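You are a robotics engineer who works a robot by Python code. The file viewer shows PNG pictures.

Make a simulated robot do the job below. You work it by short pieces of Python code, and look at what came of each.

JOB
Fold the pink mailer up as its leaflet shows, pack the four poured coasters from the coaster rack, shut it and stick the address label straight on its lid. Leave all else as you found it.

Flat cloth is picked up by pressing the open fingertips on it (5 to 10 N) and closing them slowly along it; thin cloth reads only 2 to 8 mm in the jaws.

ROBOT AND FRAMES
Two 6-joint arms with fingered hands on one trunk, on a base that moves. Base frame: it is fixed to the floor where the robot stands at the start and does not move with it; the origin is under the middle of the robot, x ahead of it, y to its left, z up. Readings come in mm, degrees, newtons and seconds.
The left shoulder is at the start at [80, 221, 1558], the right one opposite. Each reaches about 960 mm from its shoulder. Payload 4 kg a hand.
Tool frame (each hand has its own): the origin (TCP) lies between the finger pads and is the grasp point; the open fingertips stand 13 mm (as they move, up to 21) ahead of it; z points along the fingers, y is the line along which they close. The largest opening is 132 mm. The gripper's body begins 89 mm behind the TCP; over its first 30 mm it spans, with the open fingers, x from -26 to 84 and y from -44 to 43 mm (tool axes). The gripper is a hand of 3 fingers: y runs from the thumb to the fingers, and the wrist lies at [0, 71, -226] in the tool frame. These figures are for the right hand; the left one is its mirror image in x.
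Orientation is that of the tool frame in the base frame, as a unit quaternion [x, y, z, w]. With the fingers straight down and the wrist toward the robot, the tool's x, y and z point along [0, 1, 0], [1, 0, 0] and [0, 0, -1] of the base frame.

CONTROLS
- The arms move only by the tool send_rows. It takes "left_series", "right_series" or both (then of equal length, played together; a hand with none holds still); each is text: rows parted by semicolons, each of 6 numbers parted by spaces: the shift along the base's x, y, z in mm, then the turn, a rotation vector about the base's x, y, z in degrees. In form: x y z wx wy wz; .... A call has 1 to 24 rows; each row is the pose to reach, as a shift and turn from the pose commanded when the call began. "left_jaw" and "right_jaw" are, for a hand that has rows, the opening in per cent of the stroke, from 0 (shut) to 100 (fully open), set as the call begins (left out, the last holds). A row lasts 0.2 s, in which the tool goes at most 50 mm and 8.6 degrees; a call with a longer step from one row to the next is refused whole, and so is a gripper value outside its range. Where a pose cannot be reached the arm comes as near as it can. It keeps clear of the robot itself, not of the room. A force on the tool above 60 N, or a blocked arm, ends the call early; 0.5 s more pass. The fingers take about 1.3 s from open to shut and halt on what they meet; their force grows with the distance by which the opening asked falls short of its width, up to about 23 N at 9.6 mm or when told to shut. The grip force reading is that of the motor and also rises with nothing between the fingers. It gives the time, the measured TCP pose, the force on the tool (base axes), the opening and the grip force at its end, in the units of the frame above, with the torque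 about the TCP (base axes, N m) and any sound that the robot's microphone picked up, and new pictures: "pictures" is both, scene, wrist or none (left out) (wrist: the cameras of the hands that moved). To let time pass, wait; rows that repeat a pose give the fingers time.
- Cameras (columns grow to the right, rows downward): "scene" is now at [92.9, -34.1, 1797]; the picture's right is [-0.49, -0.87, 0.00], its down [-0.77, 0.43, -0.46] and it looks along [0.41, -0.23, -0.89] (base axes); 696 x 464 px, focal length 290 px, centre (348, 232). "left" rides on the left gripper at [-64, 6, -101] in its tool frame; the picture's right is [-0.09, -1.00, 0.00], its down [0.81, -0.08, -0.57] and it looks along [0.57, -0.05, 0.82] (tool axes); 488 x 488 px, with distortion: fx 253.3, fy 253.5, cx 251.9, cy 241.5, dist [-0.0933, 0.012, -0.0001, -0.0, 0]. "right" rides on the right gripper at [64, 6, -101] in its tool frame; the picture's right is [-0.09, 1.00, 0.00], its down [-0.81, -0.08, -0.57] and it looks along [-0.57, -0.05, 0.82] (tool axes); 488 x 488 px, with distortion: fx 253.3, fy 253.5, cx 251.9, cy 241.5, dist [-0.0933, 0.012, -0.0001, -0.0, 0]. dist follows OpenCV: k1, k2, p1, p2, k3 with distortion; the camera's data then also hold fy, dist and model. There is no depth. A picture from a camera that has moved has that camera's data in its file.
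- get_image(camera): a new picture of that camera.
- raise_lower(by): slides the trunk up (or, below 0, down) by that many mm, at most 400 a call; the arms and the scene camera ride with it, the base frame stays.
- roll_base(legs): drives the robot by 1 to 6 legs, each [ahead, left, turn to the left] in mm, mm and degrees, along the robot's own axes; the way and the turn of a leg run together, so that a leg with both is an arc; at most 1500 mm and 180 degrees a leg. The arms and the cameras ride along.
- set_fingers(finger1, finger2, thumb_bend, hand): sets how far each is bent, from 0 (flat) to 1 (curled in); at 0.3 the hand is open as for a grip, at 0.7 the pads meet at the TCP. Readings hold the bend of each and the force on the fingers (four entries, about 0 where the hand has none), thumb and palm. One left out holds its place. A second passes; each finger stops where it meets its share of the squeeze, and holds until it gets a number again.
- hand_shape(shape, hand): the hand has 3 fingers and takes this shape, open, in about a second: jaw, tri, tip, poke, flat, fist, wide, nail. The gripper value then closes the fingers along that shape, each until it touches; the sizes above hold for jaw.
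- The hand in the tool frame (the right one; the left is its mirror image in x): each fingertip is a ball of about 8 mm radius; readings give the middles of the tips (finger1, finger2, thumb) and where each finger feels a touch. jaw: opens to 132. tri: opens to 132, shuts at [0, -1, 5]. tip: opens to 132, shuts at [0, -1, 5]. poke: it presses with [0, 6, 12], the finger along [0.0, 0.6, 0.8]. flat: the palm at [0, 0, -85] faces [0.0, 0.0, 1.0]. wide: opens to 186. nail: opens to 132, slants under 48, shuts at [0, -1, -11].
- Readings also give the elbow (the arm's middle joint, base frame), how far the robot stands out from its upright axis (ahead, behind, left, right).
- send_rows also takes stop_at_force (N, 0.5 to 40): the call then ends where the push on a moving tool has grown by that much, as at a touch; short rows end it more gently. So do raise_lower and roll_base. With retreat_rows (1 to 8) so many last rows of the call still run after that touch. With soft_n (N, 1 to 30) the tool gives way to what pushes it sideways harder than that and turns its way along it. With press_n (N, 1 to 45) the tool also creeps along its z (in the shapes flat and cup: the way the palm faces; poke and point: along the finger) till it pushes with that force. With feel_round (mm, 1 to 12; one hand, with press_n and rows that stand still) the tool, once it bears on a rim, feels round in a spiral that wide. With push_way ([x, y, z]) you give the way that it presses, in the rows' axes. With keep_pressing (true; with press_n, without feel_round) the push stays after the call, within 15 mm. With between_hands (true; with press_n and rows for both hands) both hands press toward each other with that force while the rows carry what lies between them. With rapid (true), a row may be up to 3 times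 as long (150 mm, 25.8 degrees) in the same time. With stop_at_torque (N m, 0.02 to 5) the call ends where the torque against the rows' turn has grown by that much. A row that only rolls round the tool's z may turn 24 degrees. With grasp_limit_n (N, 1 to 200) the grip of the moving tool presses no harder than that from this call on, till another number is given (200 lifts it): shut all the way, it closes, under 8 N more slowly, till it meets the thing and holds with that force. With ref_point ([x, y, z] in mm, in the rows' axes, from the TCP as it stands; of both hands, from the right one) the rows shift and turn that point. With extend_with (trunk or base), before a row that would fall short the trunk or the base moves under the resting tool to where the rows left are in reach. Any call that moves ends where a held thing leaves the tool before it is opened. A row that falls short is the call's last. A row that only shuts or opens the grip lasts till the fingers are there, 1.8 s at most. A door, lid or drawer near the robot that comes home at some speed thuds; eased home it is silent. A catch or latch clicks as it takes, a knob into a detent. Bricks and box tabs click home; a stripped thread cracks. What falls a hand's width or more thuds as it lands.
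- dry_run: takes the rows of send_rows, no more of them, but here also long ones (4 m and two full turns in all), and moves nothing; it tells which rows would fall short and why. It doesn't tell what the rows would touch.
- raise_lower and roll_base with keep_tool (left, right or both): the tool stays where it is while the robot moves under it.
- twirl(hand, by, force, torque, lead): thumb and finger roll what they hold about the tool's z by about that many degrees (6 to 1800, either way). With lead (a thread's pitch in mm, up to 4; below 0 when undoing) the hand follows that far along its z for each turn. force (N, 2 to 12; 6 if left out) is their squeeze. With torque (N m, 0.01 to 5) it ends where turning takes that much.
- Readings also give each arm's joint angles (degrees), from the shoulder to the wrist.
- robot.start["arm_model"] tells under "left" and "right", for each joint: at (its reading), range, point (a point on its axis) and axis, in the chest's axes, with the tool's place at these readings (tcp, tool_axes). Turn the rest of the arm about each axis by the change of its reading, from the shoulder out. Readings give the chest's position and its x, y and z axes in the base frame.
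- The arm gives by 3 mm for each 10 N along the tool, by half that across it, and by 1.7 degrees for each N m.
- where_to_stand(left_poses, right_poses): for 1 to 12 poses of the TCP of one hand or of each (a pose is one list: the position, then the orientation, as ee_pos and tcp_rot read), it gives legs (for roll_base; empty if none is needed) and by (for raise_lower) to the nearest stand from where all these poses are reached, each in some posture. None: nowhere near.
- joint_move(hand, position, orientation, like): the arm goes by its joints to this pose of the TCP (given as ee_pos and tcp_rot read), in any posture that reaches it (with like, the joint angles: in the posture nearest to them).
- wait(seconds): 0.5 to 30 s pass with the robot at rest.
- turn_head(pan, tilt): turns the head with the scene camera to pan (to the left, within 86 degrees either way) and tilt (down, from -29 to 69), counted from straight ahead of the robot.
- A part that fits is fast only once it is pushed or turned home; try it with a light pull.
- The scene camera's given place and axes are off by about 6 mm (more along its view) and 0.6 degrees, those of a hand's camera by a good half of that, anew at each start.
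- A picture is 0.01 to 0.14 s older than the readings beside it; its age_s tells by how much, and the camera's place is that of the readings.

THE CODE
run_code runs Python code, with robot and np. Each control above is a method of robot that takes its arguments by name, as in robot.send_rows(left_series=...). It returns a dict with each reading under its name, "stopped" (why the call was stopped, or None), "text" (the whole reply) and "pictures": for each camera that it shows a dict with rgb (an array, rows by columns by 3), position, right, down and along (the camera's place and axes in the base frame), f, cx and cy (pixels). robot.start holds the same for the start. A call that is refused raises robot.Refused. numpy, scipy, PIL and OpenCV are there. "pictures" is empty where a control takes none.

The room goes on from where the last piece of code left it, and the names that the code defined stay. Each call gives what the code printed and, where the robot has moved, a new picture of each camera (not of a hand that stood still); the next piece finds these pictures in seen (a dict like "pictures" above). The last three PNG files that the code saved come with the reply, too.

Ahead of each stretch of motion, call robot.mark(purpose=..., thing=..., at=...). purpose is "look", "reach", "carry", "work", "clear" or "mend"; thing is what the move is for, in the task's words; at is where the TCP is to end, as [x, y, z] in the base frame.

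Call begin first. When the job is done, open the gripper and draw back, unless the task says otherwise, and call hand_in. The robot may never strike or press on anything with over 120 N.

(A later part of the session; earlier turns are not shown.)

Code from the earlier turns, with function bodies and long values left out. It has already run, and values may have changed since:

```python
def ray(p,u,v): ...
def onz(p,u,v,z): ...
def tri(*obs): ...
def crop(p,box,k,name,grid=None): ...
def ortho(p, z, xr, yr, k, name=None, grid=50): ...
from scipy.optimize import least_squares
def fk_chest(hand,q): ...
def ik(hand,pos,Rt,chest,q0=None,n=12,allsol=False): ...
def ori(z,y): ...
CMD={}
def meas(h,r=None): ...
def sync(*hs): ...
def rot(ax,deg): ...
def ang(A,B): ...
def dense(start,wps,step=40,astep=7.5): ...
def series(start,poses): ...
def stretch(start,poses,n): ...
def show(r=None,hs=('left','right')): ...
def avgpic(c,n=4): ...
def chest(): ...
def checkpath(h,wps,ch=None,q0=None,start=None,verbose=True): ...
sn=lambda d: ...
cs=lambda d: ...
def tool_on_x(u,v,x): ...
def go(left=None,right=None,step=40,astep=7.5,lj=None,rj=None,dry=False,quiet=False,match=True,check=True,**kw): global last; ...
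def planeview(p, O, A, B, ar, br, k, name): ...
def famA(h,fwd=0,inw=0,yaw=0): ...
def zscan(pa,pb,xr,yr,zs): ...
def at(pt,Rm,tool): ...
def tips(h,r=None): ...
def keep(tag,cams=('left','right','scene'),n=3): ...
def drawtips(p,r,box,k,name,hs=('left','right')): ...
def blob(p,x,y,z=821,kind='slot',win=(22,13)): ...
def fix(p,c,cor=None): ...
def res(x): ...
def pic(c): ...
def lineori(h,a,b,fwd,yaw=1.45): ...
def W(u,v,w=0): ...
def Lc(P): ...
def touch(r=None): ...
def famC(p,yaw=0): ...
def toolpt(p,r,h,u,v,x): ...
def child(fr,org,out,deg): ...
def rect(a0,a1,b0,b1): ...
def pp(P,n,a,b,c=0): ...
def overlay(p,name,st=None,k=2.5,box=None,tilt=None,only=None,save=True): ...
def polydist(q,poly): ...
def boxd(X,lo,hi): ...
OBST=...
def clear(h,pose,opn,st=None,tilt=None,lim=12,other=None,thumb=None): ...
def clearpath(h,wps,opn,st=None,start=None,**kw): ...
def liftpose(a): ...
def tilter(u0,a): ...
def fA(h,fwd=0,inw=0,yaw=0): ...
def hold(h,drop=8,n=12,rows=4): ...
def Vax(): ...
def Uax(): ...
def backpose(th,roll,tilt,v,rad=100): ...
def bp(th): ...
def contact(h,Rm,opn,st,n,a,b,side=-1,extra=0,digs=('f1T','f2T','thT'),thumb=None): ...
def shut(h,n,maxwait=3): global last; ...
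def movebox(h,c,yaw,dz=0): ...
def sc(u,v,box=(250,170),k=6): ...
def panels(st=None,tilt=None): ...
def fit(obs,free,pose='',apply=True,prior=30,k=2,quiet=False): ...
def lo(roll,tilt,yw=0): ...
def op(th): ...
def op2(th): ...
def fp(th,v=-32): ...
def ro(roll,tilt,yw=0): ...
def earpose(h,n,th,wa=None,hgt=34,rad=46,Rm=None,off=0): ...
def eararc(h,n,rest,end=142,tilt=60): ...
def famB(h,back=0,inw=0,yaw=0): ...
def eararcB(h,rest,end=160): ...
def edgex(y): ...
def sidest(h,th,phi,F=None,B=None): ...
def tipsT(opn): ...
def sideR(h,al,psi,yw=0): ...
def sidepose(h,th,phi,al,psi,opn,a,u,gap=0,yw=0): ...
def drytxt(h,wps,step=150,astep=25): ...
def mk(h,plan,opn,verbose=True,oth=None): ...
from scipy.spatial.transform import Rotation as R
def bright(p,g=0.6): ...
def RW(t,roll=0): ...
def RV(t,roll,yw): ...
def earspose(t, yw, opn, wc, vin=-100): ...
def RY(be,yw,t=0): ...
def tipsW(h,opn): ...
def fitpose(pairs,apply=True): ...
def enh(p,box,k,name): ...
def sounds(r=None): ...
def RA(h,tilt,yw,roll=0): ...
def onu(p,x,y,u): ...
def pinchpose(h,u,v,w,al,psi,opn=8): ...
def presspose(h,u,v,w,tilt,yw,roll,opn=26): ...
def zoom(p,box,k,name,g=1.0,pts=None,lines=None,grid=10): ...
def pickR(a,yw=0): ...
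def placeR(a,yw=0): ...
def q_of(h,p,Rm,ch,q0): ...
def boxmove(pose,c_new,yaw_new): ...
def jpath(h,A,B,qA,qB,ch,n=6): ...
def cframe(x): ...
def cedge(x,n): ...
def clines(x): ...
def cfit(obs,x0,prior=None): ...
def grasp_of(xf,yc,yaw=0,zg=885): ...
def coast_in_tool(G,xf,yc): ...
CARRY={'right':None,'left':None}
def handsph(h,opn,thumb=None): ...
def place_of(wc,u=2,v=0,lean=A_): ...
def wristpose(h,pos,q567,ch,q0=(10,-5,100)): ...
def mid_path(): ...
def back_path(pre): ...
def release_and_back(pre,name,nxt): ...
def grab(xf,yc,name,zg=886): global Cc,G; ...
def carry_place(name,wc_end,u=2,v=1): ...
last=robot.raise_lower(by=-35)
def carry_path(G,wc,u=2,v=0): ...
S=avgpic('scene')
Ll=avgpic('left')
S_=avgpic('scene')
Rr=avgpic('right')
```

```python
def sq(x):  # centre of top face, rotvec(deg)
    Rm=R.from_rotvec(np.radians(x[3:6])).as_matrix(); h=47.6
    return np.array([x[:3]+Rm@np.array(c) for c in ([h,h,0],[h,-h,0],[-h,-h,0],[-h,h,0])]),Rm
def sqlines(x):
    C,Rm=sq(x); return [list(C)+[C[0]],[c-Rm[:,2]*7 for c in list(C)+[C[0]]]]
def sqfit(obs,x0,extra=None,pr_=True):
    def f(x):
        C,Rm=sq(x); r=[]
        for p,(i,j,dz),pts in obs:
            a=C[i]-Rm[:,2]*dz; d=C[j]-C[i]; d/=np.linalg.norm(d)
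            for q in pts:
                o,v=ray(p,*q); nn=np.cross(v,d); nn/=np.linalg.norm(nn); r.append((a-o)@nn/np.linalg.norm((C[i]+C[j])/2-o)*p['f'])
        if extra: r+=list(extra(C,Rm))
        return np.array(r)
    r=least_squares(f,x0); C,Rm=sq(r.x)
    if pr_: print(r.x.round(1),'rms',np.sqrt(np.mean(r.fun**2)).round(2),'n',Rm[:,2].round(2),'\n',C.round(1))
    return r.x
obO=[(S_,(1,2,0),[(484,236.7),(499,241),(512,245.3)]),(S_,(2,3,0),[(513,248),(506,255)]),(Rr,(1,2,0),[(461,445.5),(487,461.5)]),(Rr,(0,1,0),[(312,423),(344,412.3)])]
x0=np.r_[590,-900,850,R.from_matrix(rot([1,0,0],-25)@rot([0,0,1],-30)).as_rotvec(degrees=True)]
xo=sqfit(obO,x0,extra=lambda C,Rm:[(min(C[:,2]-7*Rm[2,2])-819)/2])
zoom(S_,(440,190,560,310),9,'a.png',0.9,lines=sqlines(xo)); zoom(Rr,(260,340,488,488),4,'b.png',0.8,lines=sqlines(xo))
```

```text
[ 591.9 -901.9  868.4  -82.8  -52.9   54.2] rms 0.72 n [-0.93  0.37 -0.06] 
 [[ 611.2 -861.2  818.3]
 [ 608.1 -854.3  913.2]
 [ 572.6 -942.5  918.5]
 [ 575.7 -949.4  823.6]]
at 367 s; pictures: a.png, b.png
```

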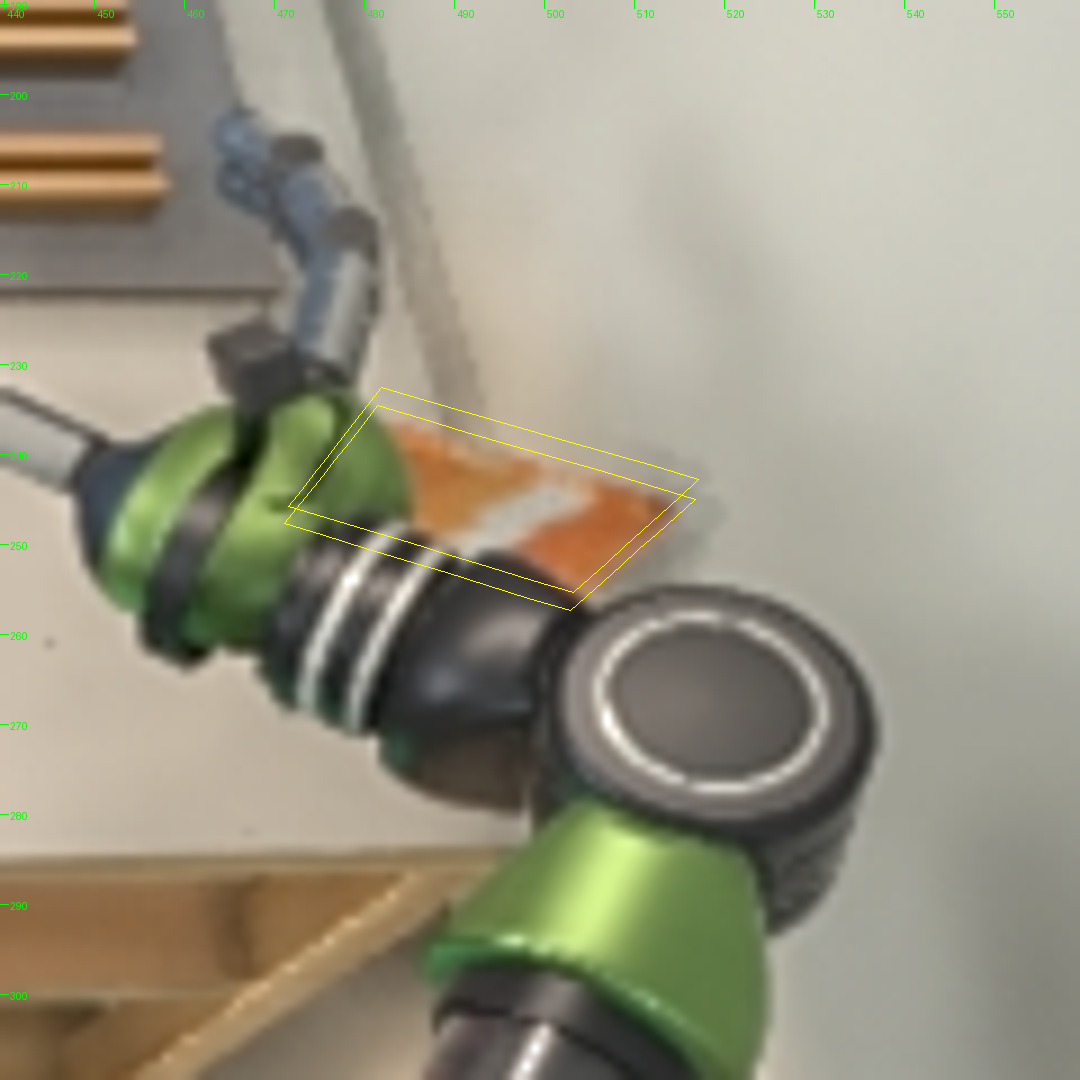

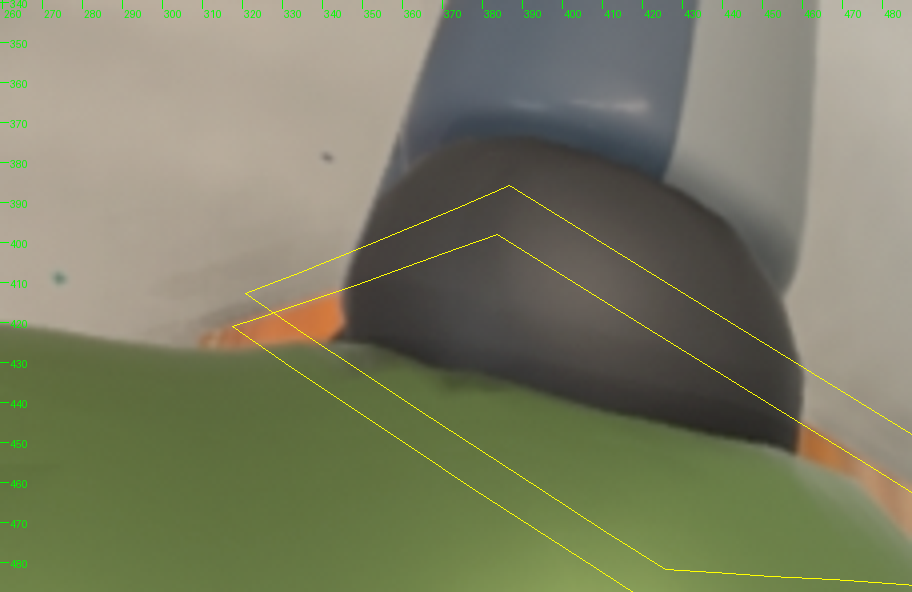

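```python
ch=chest()
n_=np.array([-0.93,0.37,0]); n_/=np.linalg.norm(n_); e_=np.array([n_[1],-n_[0],0])  # e_ points along the coaster, away from the wall
print(e_)
for chz in (1406,1500):
  for sg in (1,-1):
    for lam in (0,20,40,60):
        z=-cs(lam)*np.array([0,0,1.])-sn(lam)*e_; Rm=ori(z,sg*n_); P_=np.array([598,-880,900.])
        s=ik('right',P_,Rm,[ch[0],ch[1],chz],allsol=True,n=10)
        print(chz,sg,lam,(P_+Rm@[0,71,-226]).round(),[q.round().astype(int).tolist() for e,q in s if q[5]<0] or [q.round().astype(int).tolist() for e,q in s])
```

```text
[0.37 0.93 0.  ]
1406 1 0 [ 532. -854. 1126.] []
1406 1 20 [ 561. -782. 1112.] [[14, -1, 0, 111, 159, 71, 0]]
1406 1 40 [ 586. -719. 1073.] [[4, 0, 0, 103, 136, 72, 5]]
1406 1 60 [ 604. -672. 1013.] [[-3, 2, 0, 90, -65, -73, -170]]
1406 -1 0 [ 664. -906. 1126.] []
1406 -1 20 [ 693. -834. 1112.] []
1406 -1 40 [ 718. -771. 1073.] []
1406 -1 60 [ 736. -724. 1013.] []
1500 1 0 [ 532. -854. 1126.] []
1500 1 20 [ 561. -782. 1112.] [[14, -3, 0, 97, 156, 57, 7]]
1500 1 40 [ 586. -719. 1073.] [[4, 0, 0, 87, -50, -61, -163]]
1500 1 60 [ 604. -672. 1013.] [[-3, 6, 0, 70, -71, -67, -154]]
1500 -1 0 [ 664. -906. 1126.] []
1500 -1 20 [ 693. -834. 1112.] []
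1500 -1 40 [ 718. -771. 1073.] []
1500 -1 60 [ 736. -724. 1013.] [[3, 44, 0, 7, -28, -113, 47]]
at 367 s; pictures: none, as the robot has not moved
```

```python
def facepinchR(n,lam,sk=0):
    n=np.array(n,float); n/=np.linalg.norm(n); e=np.array([n[1],-n[0],0]); z=-cs(lam)*np.array([0,0,1.])-sn(lam)*e
    return ori(cs(sk)*z+sn(sk)*n, cs(sk)*n-sn(sk)*z)
for chz in (1480,1520,1570):
    c=[ch[0],ch[1],chz]
    for lam in (30,45,60,80):
        print(chz,lam,[q_of('right',[602,-868,900],facepinchR(n_,lam,sk),c,[4,0,0,87,-50,-61,-160]) for sk in (0,10)])
    print('  flop',q_of('right',W(0,-20,75),RA('right',52,0,0),c,[-20,0,0,87,-20,-70,-60]))
```

```text
1480 30 [(np.float64(0.0), [7, -1, 0, 96, -37, -62, -168]), (np.float64(0.0), [8, 5, 0, 90, -35, -72, -170])]
1480 45 [(np.float64(0.0), [0, 1, 0, 87, -54, -66, -162]), (np.float64(0.0), [1, 8, 0, 81, -51, -74, -164])]
1480 60 [(np.float64(0.0), [-5, 5, 0, 74, -70, -70, -157]), (np.float64(0.0), [-3, 12, 0, 67, -66, -77, -157])]
1480 80 [(np.float64(0.0), [-8, 14, 0, 50, -88, -77, -148]), (np.float64(0.0), [-6, 23, 0, 36, -84, -84, -144])]
  flop (np.float64(0.0), [-3, 3, 0, 90, 12, -94, -89])
1520 30 [(np.float64(0.0), [7, -1, 0, 89, -40, -57, -163]), (np.float64(0.0), [8, 5, 0, 83, -36, -66, -166])]
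1520 45 [(np.float64(0.0), [0, 3, 0, 79, -57, -62, -156]), (np.float64(0.0), [1, 9, 0, 72, -53, -70, -158])]
1520 60 [(np.float64(0.0), [-5, 8, 0, 64, -72, -67, -149]), (np.float64(0.0), [-3, 15, 0, 55, -68, -74, -149])]
1520 80 [(np.float64(0.0), [-8, 22, 0, 27, -91, -77, -134]), (np.float64(10.3), [-6, 32, 0, 12, -85, -80, -129])]
  flop (np.float64(0.0), [-3, 4, 0, 83, 12, -87, -91])
1570 30 [(np.float64(0.0), [7, 1, 0, 78, -44, -50, -156]), (np.float64(0.0), [8, 7, 0, 72, -39, -59, -160])]
1570 45 [(np.float64(0.0), [0, 6, 0, 66, -62, -57, -146]), (np.float64(0.0), [1, 12, 0, 59, -56, -64, -149])]
1570 60 [(np.float64(0.0), [-5, 13, 0, 47, -78, -64, -136]), (np.float64(0.0), [-3, 23, 0, 33, -72, -69, -135])]
1570 80 [(np.float64(22.5), [-8, 27, 0, 12, -93, -72, -122]), (np.float64(36.1), [-6, 30, 0, 12, -86, -75, -125])]
  flop (np.float64(0.0), [-3, 6, 0, 72, 12, -78, -92])
at 367 s; pictures: none, as the robot has not moved
```

```python
robot.mark(purpose='mend',thing='orange coaster that slipped',at=[585,-690,1030])
last=robot.raise_lower(by=100); sync(); show(); ch=chest()
w=[wristpose('right',p_,q_,ch) for p_,q_ in (((615,-720,1045),(42,-88,-28)),((585,-690,1030),(12,-88,-60)))]
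for a in w: print(a[0],a[1][:,2].round(2),(a[0]+a[1]@[0,71,-226]).round())
clearpath('right',w,78,lim=40); checkpath('right',w)
go(right=w,astep=8.4,rj=22)
S4=avgpic('scene'); zoom(S4,(440,190,530,280),11,'a.png',0.9,lines=sqlines(xo)); zoom(S4,(440,190,530,280),11,'b.png',0.9)
```

```text
left pos [ 539.8 -332.2 1037. ] z [0.24, -0.34, -0.91] y [-0.03, -0.94, 0.34] F [0.1, -0.4, 0.3] open 26.5 grip 0.0 ff [0.0, 0.0, 0.0, 0.1, 0.0, 0.1] q [-14.0, -11.0, 0.0, 131.0, -24.0, -111.0, -80.0]
right pos [ 655.5 -761.9 1054.5] z [0.97, 0.14, -0.19] y [0.2, -0.92, 0.32] F [-0.3, 0.1, 0.3] open 77.4 grip 0.0 ff [0.1, 0.0, 0.0, 0.0, 0.0, 0.0] q [34.0, -14.0, 0.0, 108.0, 69.0, -85.0, -1.0]
t 368.8 stopped None ['stops so far: 2, the hardest at 67 N']
[ 615. -720. 1045.] [ 0.92  0.31 -0.24] [ 433. -819. 1160.]
[ 585. -690. 1030.] [ 0.71  0.5  -0.49] [ 444. -771. 1202.]
right clear {} of 20
right worst 0.0 end q [ 19. -20.   0. 126.  12. -88. -60.] min [ 19. -20.   0. 109.  12. -90. -60.] max [ 34. -14.   0. 126.  64. -87.  -6.]
right pos [ 585.6 -690.3 1029.1] z [0.71, 0.5, -0.49] y [0.27, 0.45, 0.85] F [0.0, -0.6, -0.2] open 41.1 grip 0.1 ff [0.1, 0.0, 0.0, 0.0, 0.0, 0.0] q [18.0, -20.0, 0.0, 126.0, 12.0, -88.0, -60.0]
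t 372.4 stopped None ["right joints allow a turn about the tool's z of: [200.0, -40.0]", 'stops so far: 2, the hardest at 67 N']
at 372 s; pictures: scene, right, left, a.png, b.png
```

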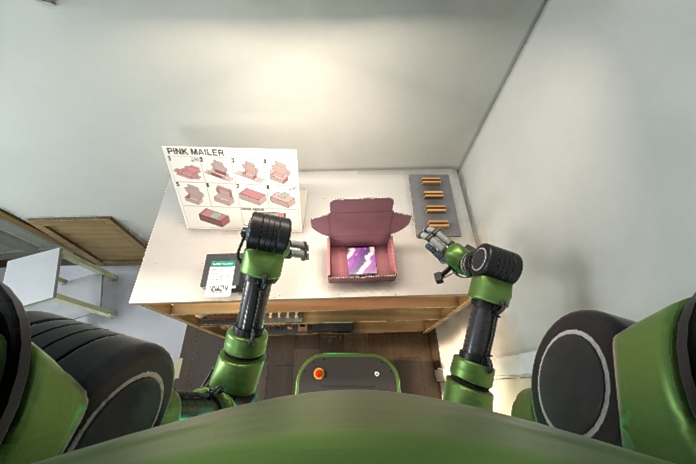

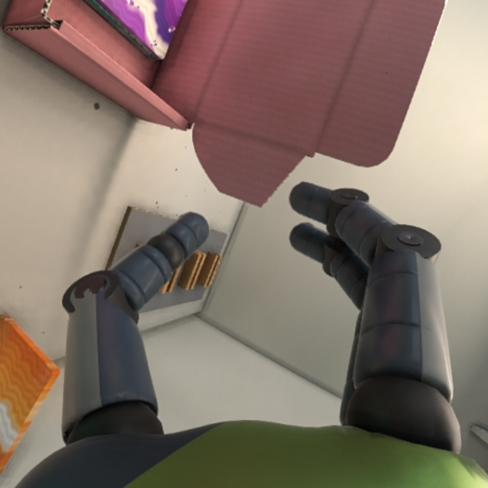

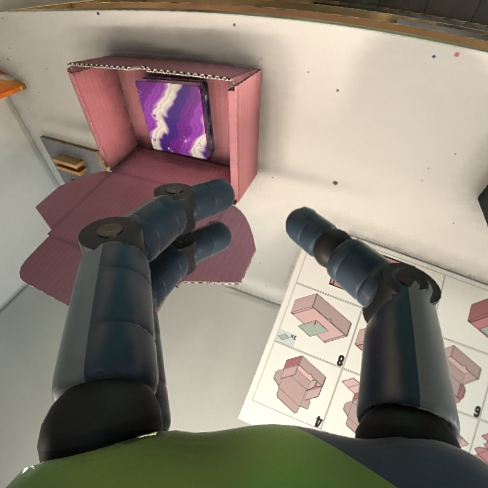

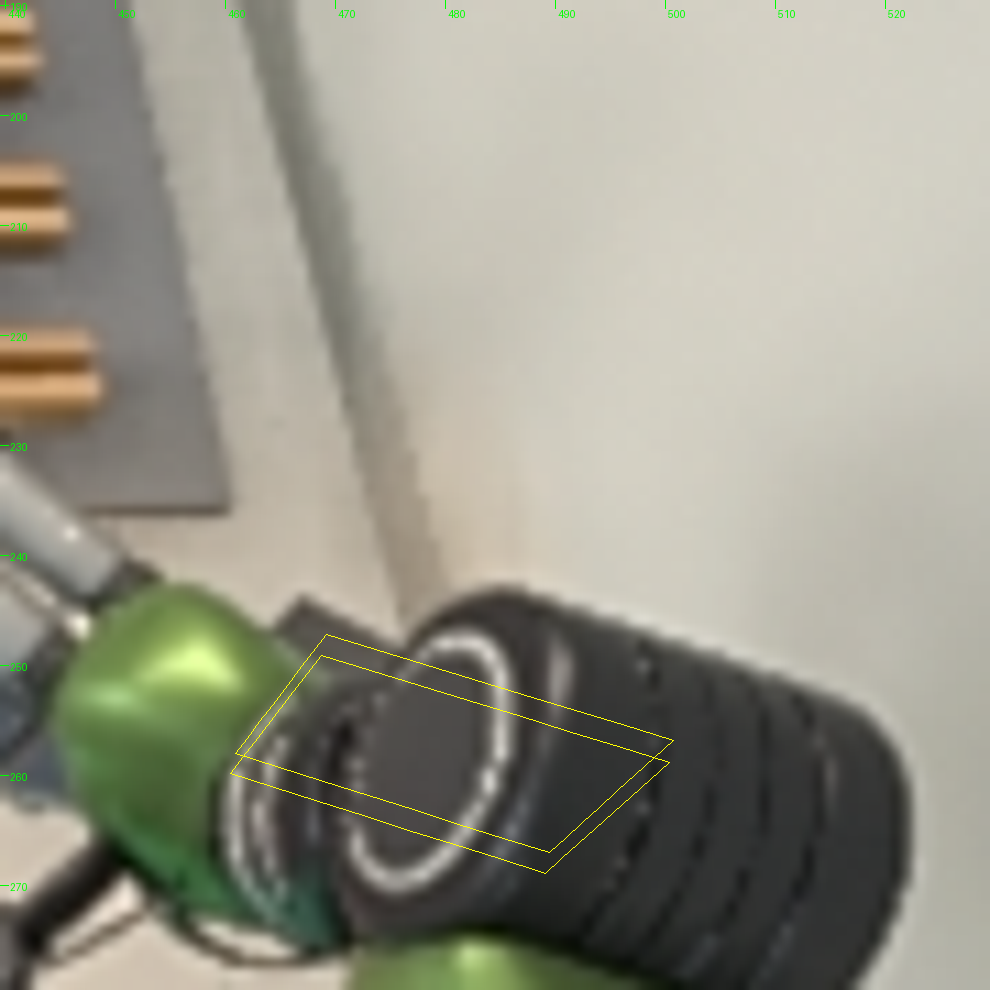

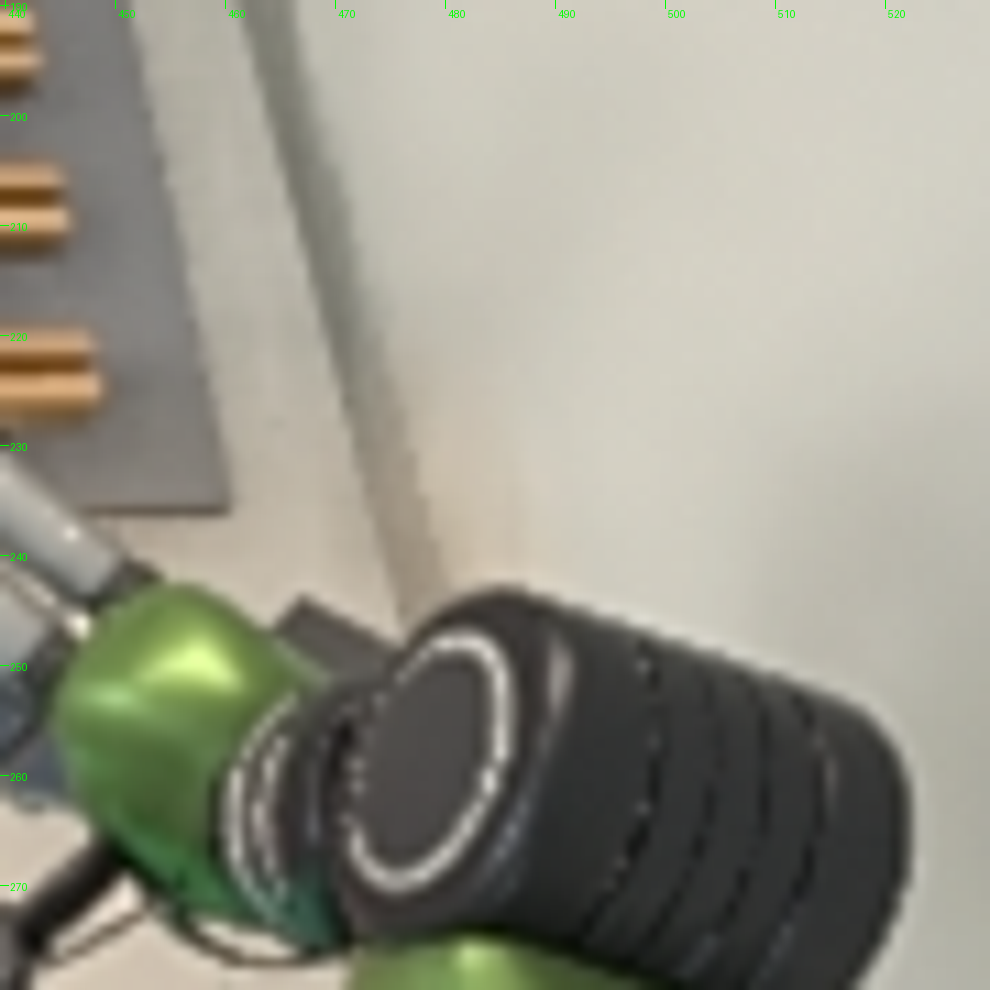

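```python
R8=avgpic('right'); L8=avgpic('left')
zoom(R8,(0,300,110,488),6,'a.png',0.9,lines=sqlines(xo)); zoom(L8,(0,50,60,120),12,'b.png',0.9,lines=sqlines(xo))
```

```text
at 372 s; pictures: a.png, b.png
```

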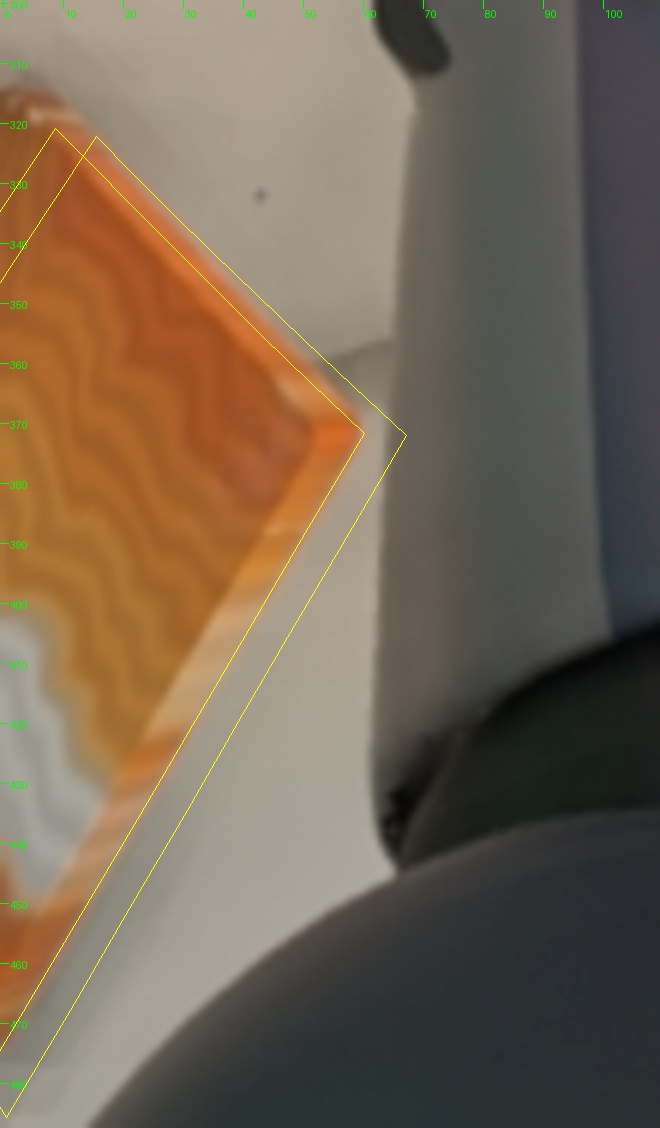

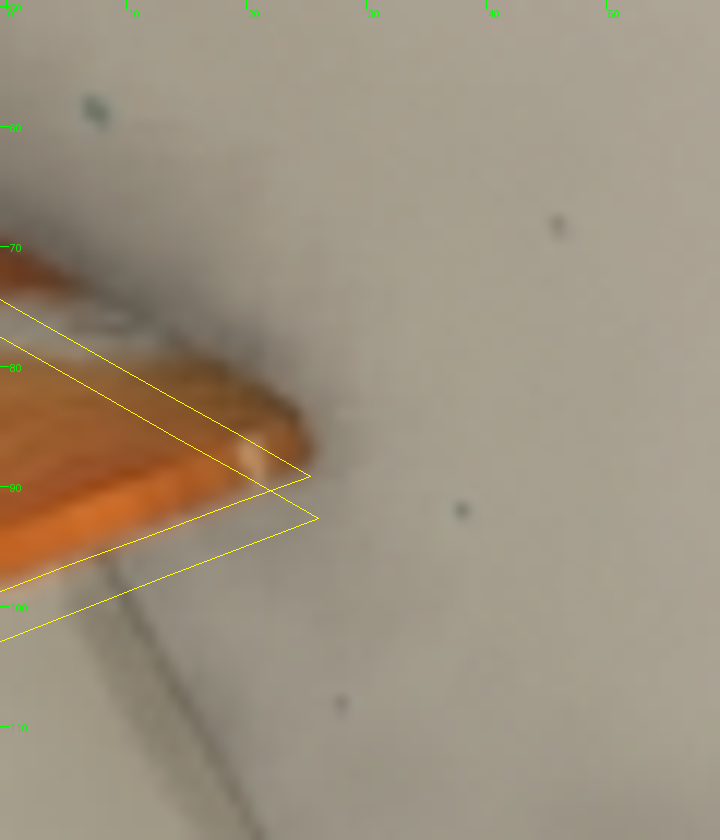

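```python
obO=[(S_,(1,2,7),[(484,236.7),(499,241),(512,245.3)]),(S_,(2,3,0),[(513,248),(506,255)]),(Rr,(1,2,7),[(461,445.5),(487,461.5)]),(Rr,(0,1,7),[(312,423),(344,412.3)]),
(R8,(0,1,0),[(12,323.7),(47.8,365.3)]),(R8,(0,1,7),[(17.8,323.7),(57,366.2)]),(R8,(1,2,0),[(49.5,376.2),(19.5,427.8),(7.8,449.5)]),(R8,(1,2,7),[(57.8,375.3),(26.2,427.8),(1.2,469.5)]),
(L8,(3,0,0),[(0,69.3),(22.8,82.8)]),(L8,(0,1,7),[(0,98.2),(23.7,88.8)]),(L8,(0,1,0),[(0,94.2),(18.7,87.2)])]
xo=sqfit(obO,xo)
Co,Ro=sq(xo); n_=Ro[:,2].copy(); n_[2]=0; n_/=np.linalg.norm(n_); e_=np.array([n_[1],-n_[0],0])
edge=(Co[0]+Co[1])/2-Ro[:,2]*3.5; print('left edge mid',edge,n_,e_)
lam=66
Rg=facepinchR(n_,lam); tipmid=edge-e_*19; tipmid[2]=880
GP=(tipmid-Rg@np.array([0,0,4.4]),Rg)
print(GP[0],[(GP[0]+Rg@t).round(1) for t in tipsT(7)],q_of('right',*GP,ch,[-5,5,0,74,-70,-70,-157]))
print(clear('right',GP,42,lim=40),clear('right',(GP[0]+[0,0,70],Rg),42,lim=40))
```

```text
[ 584.9 -893.6  867.5  -76.9  -55.7   55.3] rms 0.57 n [-0.95  0.32 -0.  ] 
 [[ 600.1 -848.2  820.1]
 [ 599.9 -848.7  915.3]
 [ 569.8 -939.   914.8]
 [ 570.  -938.6  819.6]]
left edge mid [ 603.32 -849.59  867.73] [-0.95  0.32  0.  ] [0.32 0.95 0.  ]
[ 598.58 -863.8   881.79] [array([ 584.7, -868.7,  890.9]), array([ 587.8, -859.4,  869. ]), array([ 608.8, -871.3,  880.1])] (np.float64(0.0), [-7, 8, 0, 60, -79, -68, -147])
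{'eFR': (30, 'wrist'), 'eBR': (38, 'wrist'), 'lid': (39, 'wrist'), 'wR': (34, 'wrist'), 'oR': (23, 'wrist'), 'sR': (23, 'wrist'), 'iR': (24, 'wrist'), 'table': (40, 'f2T')} {}
at 372 s; pictures: none, as the robot has not moved
```

```python
PG=(GP[0]+e_*14+[0,0,68],Rg)
qg=ik('right',*PG,ch,q0=[-7,8,0,60,-79,-68,-147])[1]; print(qg.round())
q0=np.array(last['right_joint angles'])
w=[wristpose('right',p_,q0[4:]+(qg[4:]-q0[4:])*t,ch) for p_,t in (((568,-715,1005),.25),((565,-765,985),.5),((580,-815,968),.75))]+[PG]
for a in w: print(a[0].round(),a[1][:,2].round(2),(a[0]+a[1]@[0,71,-226]).round())
OBST['orange']=([565,-942,815],[610,-845,917])
clearpath('right',w,42,lim=45,other=(meas('left'),26)); checkpath('right',w)
```

```text
[  -9.    4.    0.   76.  -74.  -72. -160.]
[ 568. -715. 1005.] [ 0.5   0.41 -0.76] [ 456. -746. 1211.]
[ 565. -765.  985.] [ 0.24  0.09 -0.97] [ 489. -718. 1204.]
[ 580. -815.  968.] [-0.07 -0.4  -0.91] [ 547. -676. 1157.]
[ 603. -851.  950.] [-0.29 -0.87 -0.41] [ 601. -632. 1042.]
right clear {'orange': (11, 'f2T', 35), 'lid': (39, 'wrist', 35), 'tuck': (39, 'wrist', 35), 'wR': (35, 'body', 35)} of 36
right worst 0.0 end q [  -9.    4.    0.   76.  -74.  -72. -160.] min [  -9.  -19.    0.   76.  -74.  -88. -160.] max [ 18.   4.   0. 127.   8. -72. -65.]
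at 372 s; pictures: none, as the robot has not moved
```

```python
robot.mark(purpose='mend',thing='orange coaster that slipped',at=GP[0].tolist())
go(right=w,astep=8.4,check=False)
R9=avgpic('right'); zoom(R9,(130,40,370,330),4,'a.png',0.9,lines=sqlines(xo),pts=list(tips('right'))+[tipmid])
```

```text
right pos [ 603.8 -851.5  947.5] z [-0.29, -0.87, -0.4] y [-0.95, 0.32, 0.01] F [0.3, 0.2, 0.3] open 41.1 grip 0.1 ff [0.0, 0.0, 0.1, 0.0, 0.0, 0.0] q [-9.0, 4.0, 0.0, 76.0, -74.0, -72.0, -160.0]
t 377.6 stopped None ["right joints allow a turn about the tool's z of: [80.0, -10.0]", 'stops so far: 2, the hardest at 67 N']
at 378 s; pictures: scene, right, a.png
```

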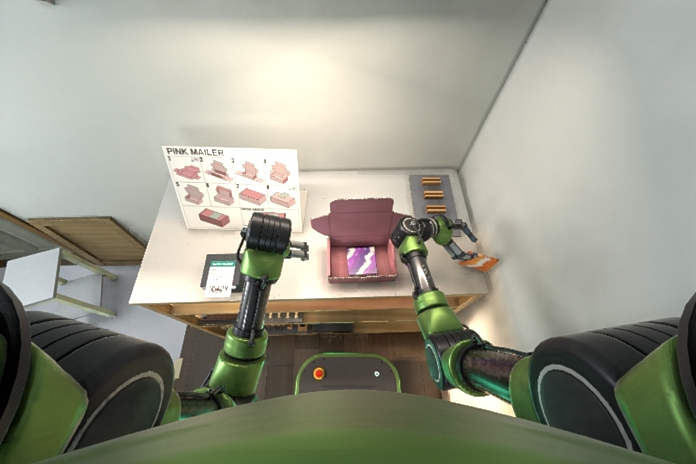

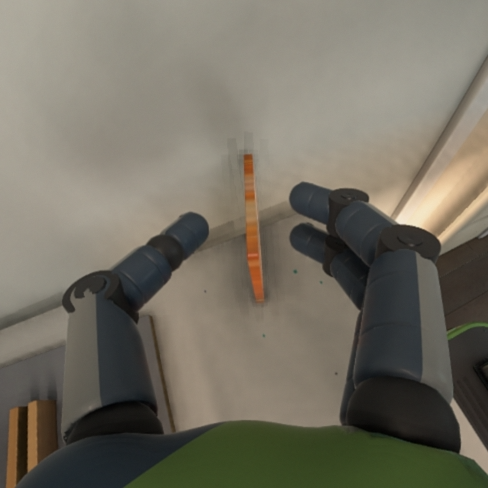

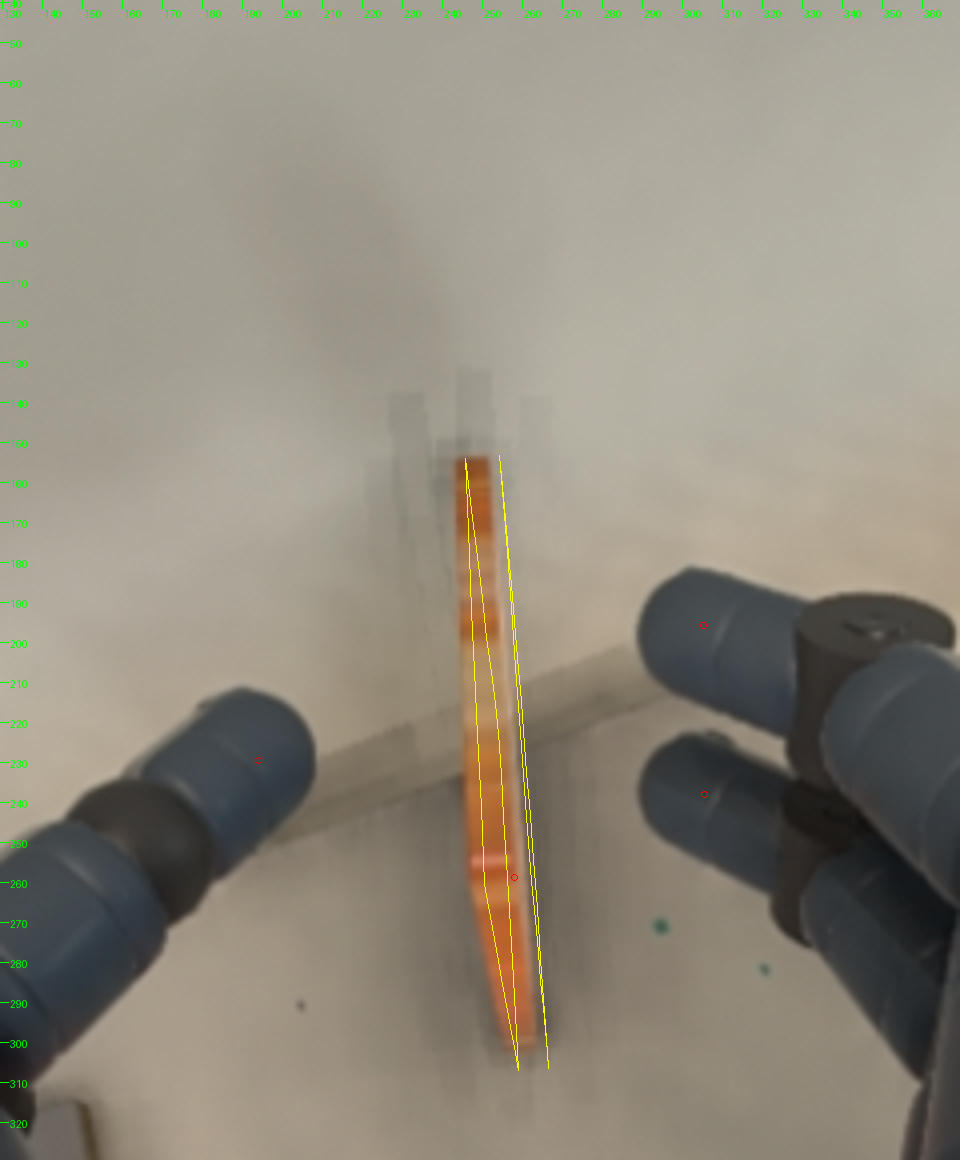

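```python
ob9=[(R9,(1,2,7),[(243.3,156),(246.3,250)]),(R9,(1,2,0),[(251.5,156),(257,250)]),(R9,(0,1,7),[(254.5,298)]),(R9,(0,1,0),[(262.7,298)])]
xo=sqfit(obO+ob9*3,xo)
Co,Ro=sq(xo); n_=Ro[:,2].copy(); n_[2]=0; n_/=np.linalg.norm(n_); e_=np.array([n_[1],-n_[0],0])
edge=(Co[0]+Co[1])/2-Ro[:,2]*3.5
Rg=facepinchR(n_,lam); tipmid=edge-e_*19; tipmid[2]=878
GP=(tipmid-Rg@np.array([0,0,4.4]),Rg); print(GP[0], (meas('right')[0]-GP[0])@n_, (CMD['right'][0]-GP[0])@n_)
dfar=np.array([cs(lam),0,sn(lam)]); dd=np.array([-sn(lam),0,cs(lam)])
C2=np.array([0,0,4.4])+28.6*dfar+10.5*dd
CT2=np.array([C2+a*dfar+b*dd for a in np.linspace(-44,44,7) for b in np.linspace(-44,44,7)])
def flop_pose(inc,vfar=42,wfar=21,u=1,C=None):
    C=C2 if C is None else C
    U,V,Z=Uax(),Vax(),np.array([0,0,1.]); f=V*cs(inc)-Z*sn(inc); y=V*sn(inc)+Z*cs(inc)
    Rm=ori(sn(lam)*f+cs(lam)*U,y)
    low=C+47.6*dfar+np.array([0,-3.5,0])
    return (W(u,vfar,wfar)-Rm@low,Rm)
CARRY['right']=CT2
for inc in (24,28,32,36):
    fp=flop_pose(inc); print(inc,Lc(fp[0]).round(),q_of('right',*fp,ch,[-3,3,0,90,12,-94,-89]),clear('right',fp,7,lim=14),clear('right',fp,26,lim=8))
CARRY['right']=None
```

```text
[ 586.6 -896.6  864.6  -77.1  -55.4   55.3] rms 0.57 n [-0.95  0.32 -0.  ] 
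 [[ 601.9 -851.4  817. ]
 [ 601.9 -851.5  912.2]
 [ 571.3 -941.7  912.1]
 [ 571.4 -941.6  816.9]]
[ 600.41 -866.8   879.79] 1.7012794556285018 2.7641346183205613
24 [-11. -30.  57.] (np.float64(0.0), [4, -10, 0, 89, 27, -65, -85]) {'F': (4, 'body'), 'eFR': (-14, 'th0'), 'oR': (-11, 'th0'), 'sR': (-5, 'body'), 'iR': (-9, 'th0')} {'F': (4, 'body'), 'eFR': (-13, 'th0'), 'oR': (-12, 'th0'), 'sR': (-5, 'body'), 'iR': (-11, 'th0')}
28 [-11. -27.  62.] (np.float64(0.0), [1, -11, 0, 93, 22, -66, -81]) {'F': (8, 'body'), 'eFR': (-12, 'th0'), 'oR': (-10, 'th0'), 'sR': (-9, 'th0'), 'iR': (-12, 'th0')} {'F': (8, 'body'), 'eFR': (-13, 'th0'), 'oR': (-10, 'th0'), 'sR': (-9, 'th0'), 'iR': (-11, 'th0')}
32 [-11. -24.  66.] (np.float64(0.0), [-2, -11, 0, 96, 16, -67, -77]) {'eFR': (-4, 'th0'), 'oR': (-4, 'th0'), 'sR': (-11, 'th0'), 'iR': (-11, 'th0')} {'eFR': (-6, 'th0'), 'oR': (-5, 'th0'), 'sR': (-13, 'th0'), 'iR': (-12, 'th0')}
36 [-11. -21.  71.] (np.float64(0.0), [-5, -12, 0, 98, 11, -68, -73]) {'eFR': (6, 'th0'), 'oR': (6, 'th0'), 'sR': (0, 'th0'), 'iR': (0, 'th0')} {'eFR': (3, 'th0'), 'oR': (4, 'th0'), 'sR': (-2, 'th0'), 'iR': (-3, 'th0')}
at 378 s; pictures: none, as the robot has not moved
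```

```python
tipmid=edge-e_*16.5; tipmid[2]=876
GP=(tipmid-Rg@np.array([0,0,4.4]),Rg)
go(right=[(GP[0]+e_*4+[0,0,30],Rg,18),(GP[0],Rg,12)])
R10=pic('right'); zoom(R10,(130,40,370,400),3,'a.png',0.9,lines=sqlines(xo),pts=list(tips('right')))
print([(t-tipmid)@n_ for t in tips('right')], touch())
```

```text
right pos [ 602.8 -865.8  877.1] z [-0.3, -0.86, -0.41] y [-0.95, 0.33, 0.0] F [-0.9, 0.4, 0.1] open 41.1 grip 0.0 ff [0.0, 0.0, 0.0, 0.1, 0.0, 0.0] q [-7.0, 9.0, 0.0, 58.0, -79.0, -68.0, -146.0]
t 379.3 stopped None ["right joints allow a turn about the tool's z of: [40.0, -20.0]", 'stops so far: 2, the hardest at 67 N']
[]
[np.float64(25.661126543268168), np.float64(26.41668115384261), np.float64(-30.71189632563716)] None
at 379 s; pictures: scene, right, a.png
```

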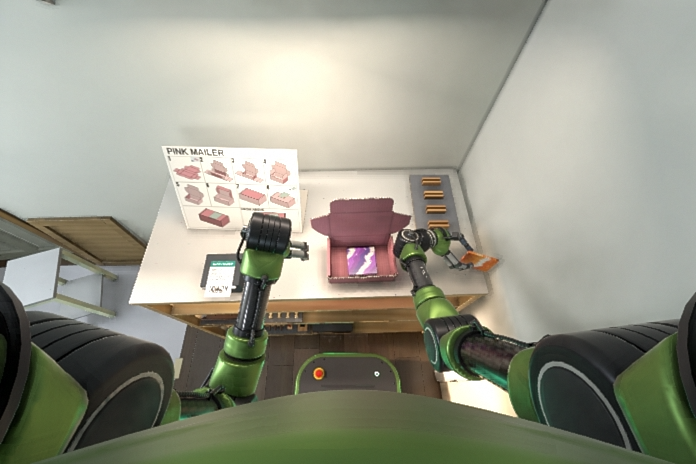

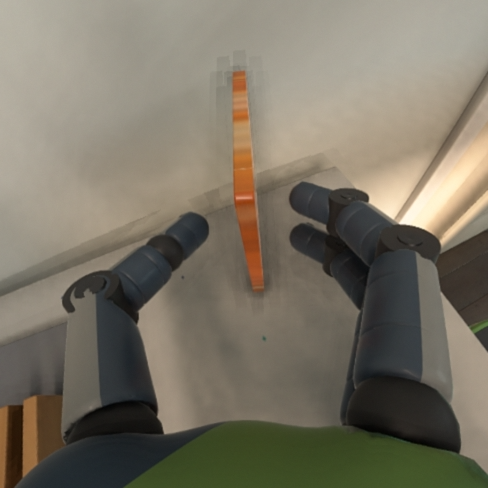

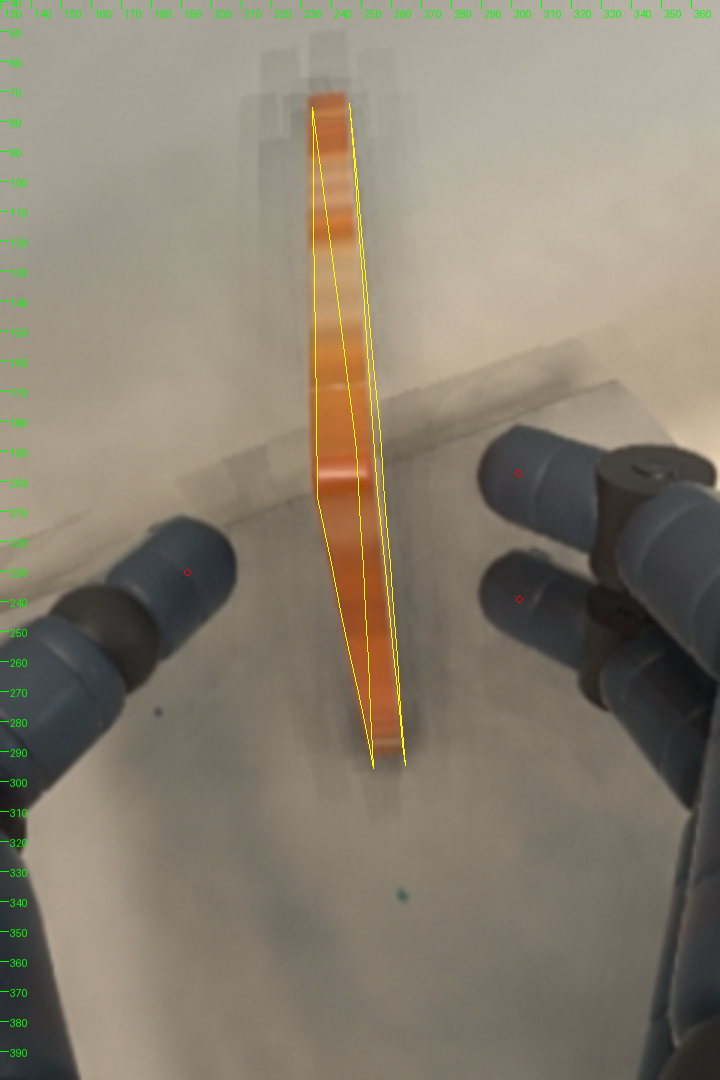

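```python
p,Rm=CMD['right']
go(right=[(p-e_*2+n_*0.5,Rm),(None,None),(None,None)],rj=0,grasp_limit_n=16,check=False); touch(); print(last['right_fingertips'])
R11=avgpic('right'); zoom(R11,(130,40,370,400),3,'a.png',0.9,lines=sqlines(xo),pts=list(tips('right')))
S5=avgpic('scene'); zoom(S5,(440,220,520,290),11,'b.png',0.9,lines=sqlines(xo),pts=list(tips('right')))
```

```text
right pos [ 600.7 -865.4  877.3] z [-0.3, -0.86, -0.41] y [-0.95, 0.33, 0.0] F [-0.1, -0.1, -0.6] open 15.9 grip 0.1 ff [0.0, 0.1, 0.1, 0.0, 0.0, 0.0] q [-7.0, 9.0, 0.0, 58.0, -79.0, -68.0, -146.0]
t 380.5 stopped None ["right joints allow a turn about the tool's z of: [40.0, -20.0]", 'stops so far: 2, the hardest at 67 N']
[]
[[11.5, 14.5, 5.0], [-11.6, 14.6, 5.3], [-0.3, -17.8, 3.9]]
at 381 s; pictures: scene, right, a.png, b.png
```

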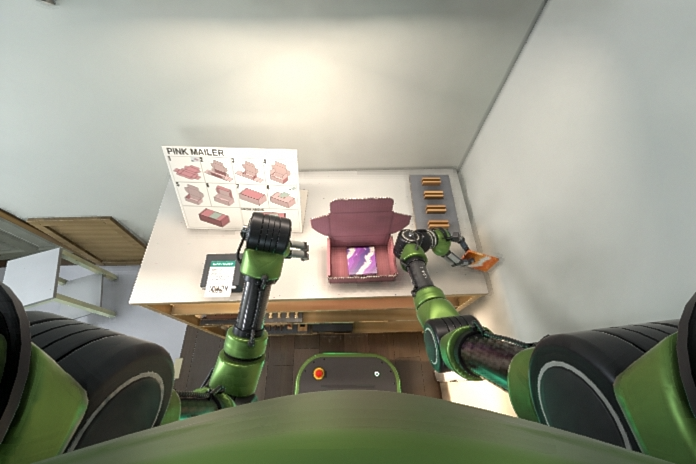

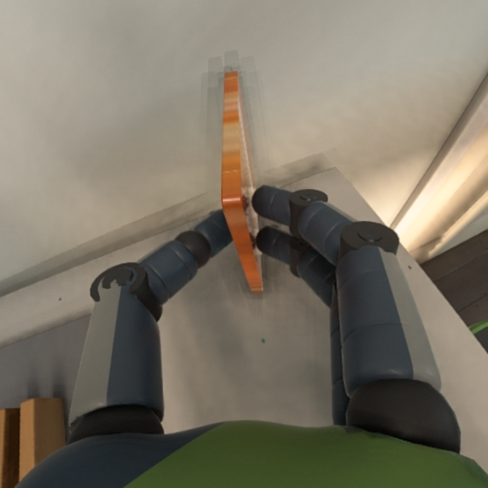

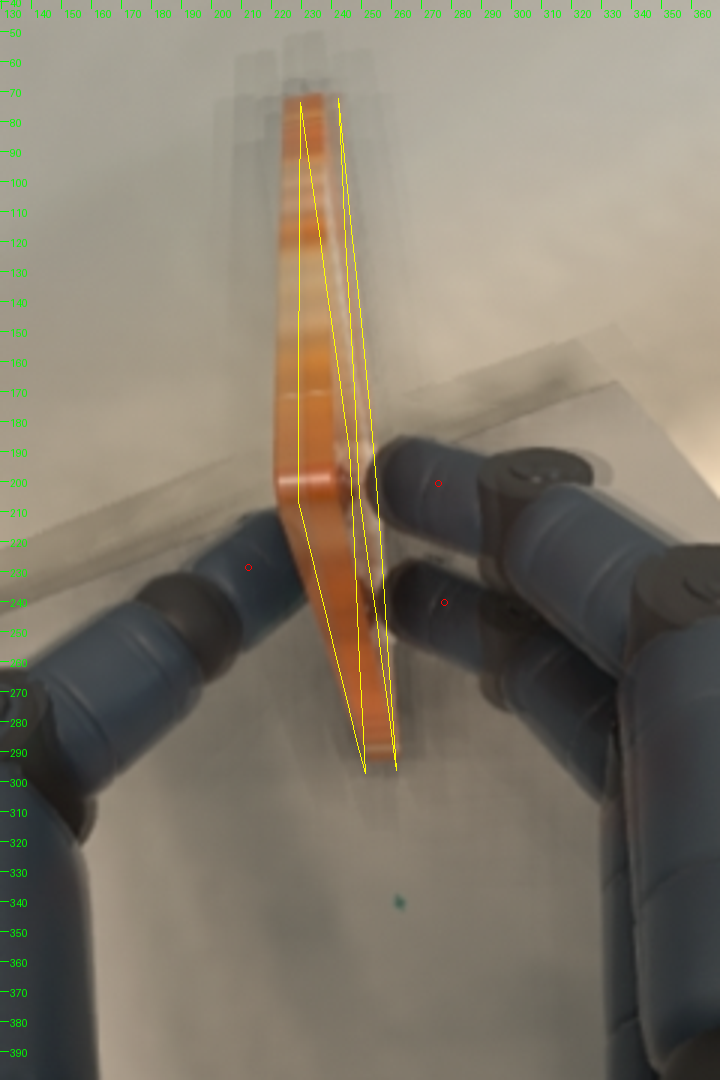

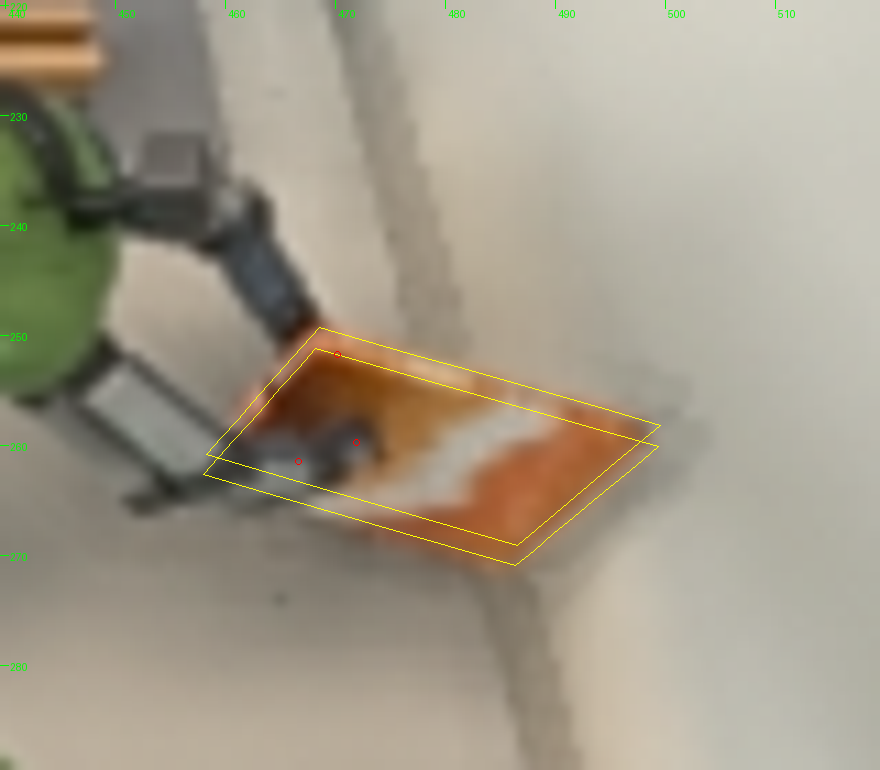

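```python
last=robot.wait(seconds=1.0); show(hs=['right']); touch(); print(last['right_fingertips'])
R11=avgpic('right'); zoom(R11,(130,40,370,400),3,'a.png',0.9,lines=sqlines(xo),pts=list(tips('right')))
```

```text
right pos [ 600.7 -865.4  877.3] z [-0.3, -0.86, -0.41] y [-0.95, 0.33, 0.0] F [-0.4, -0.2, 0.6] open 5.8 grip 15.8 ff [6.9, 7.4, 0.1, 0.0, 14.3, 0.0] q [-7.0, 9.0, 0.0, 58.0, -79.0, -68.0, -146.0]
t 381.8 stopped None ['stops so far: 2, the hardest at 67 N']
['right_touch: [[11.1, 2.0, 3.8], [-12.4, 1.4, 3.6], [-0.1, -5.0, 2.8]]']
[[11.7, 6.7, 4.7], [-11.9, 8.4, 5.1], [0.4, -10.8, 3.1]]
at 382 s; pictures: scene, a.png
```

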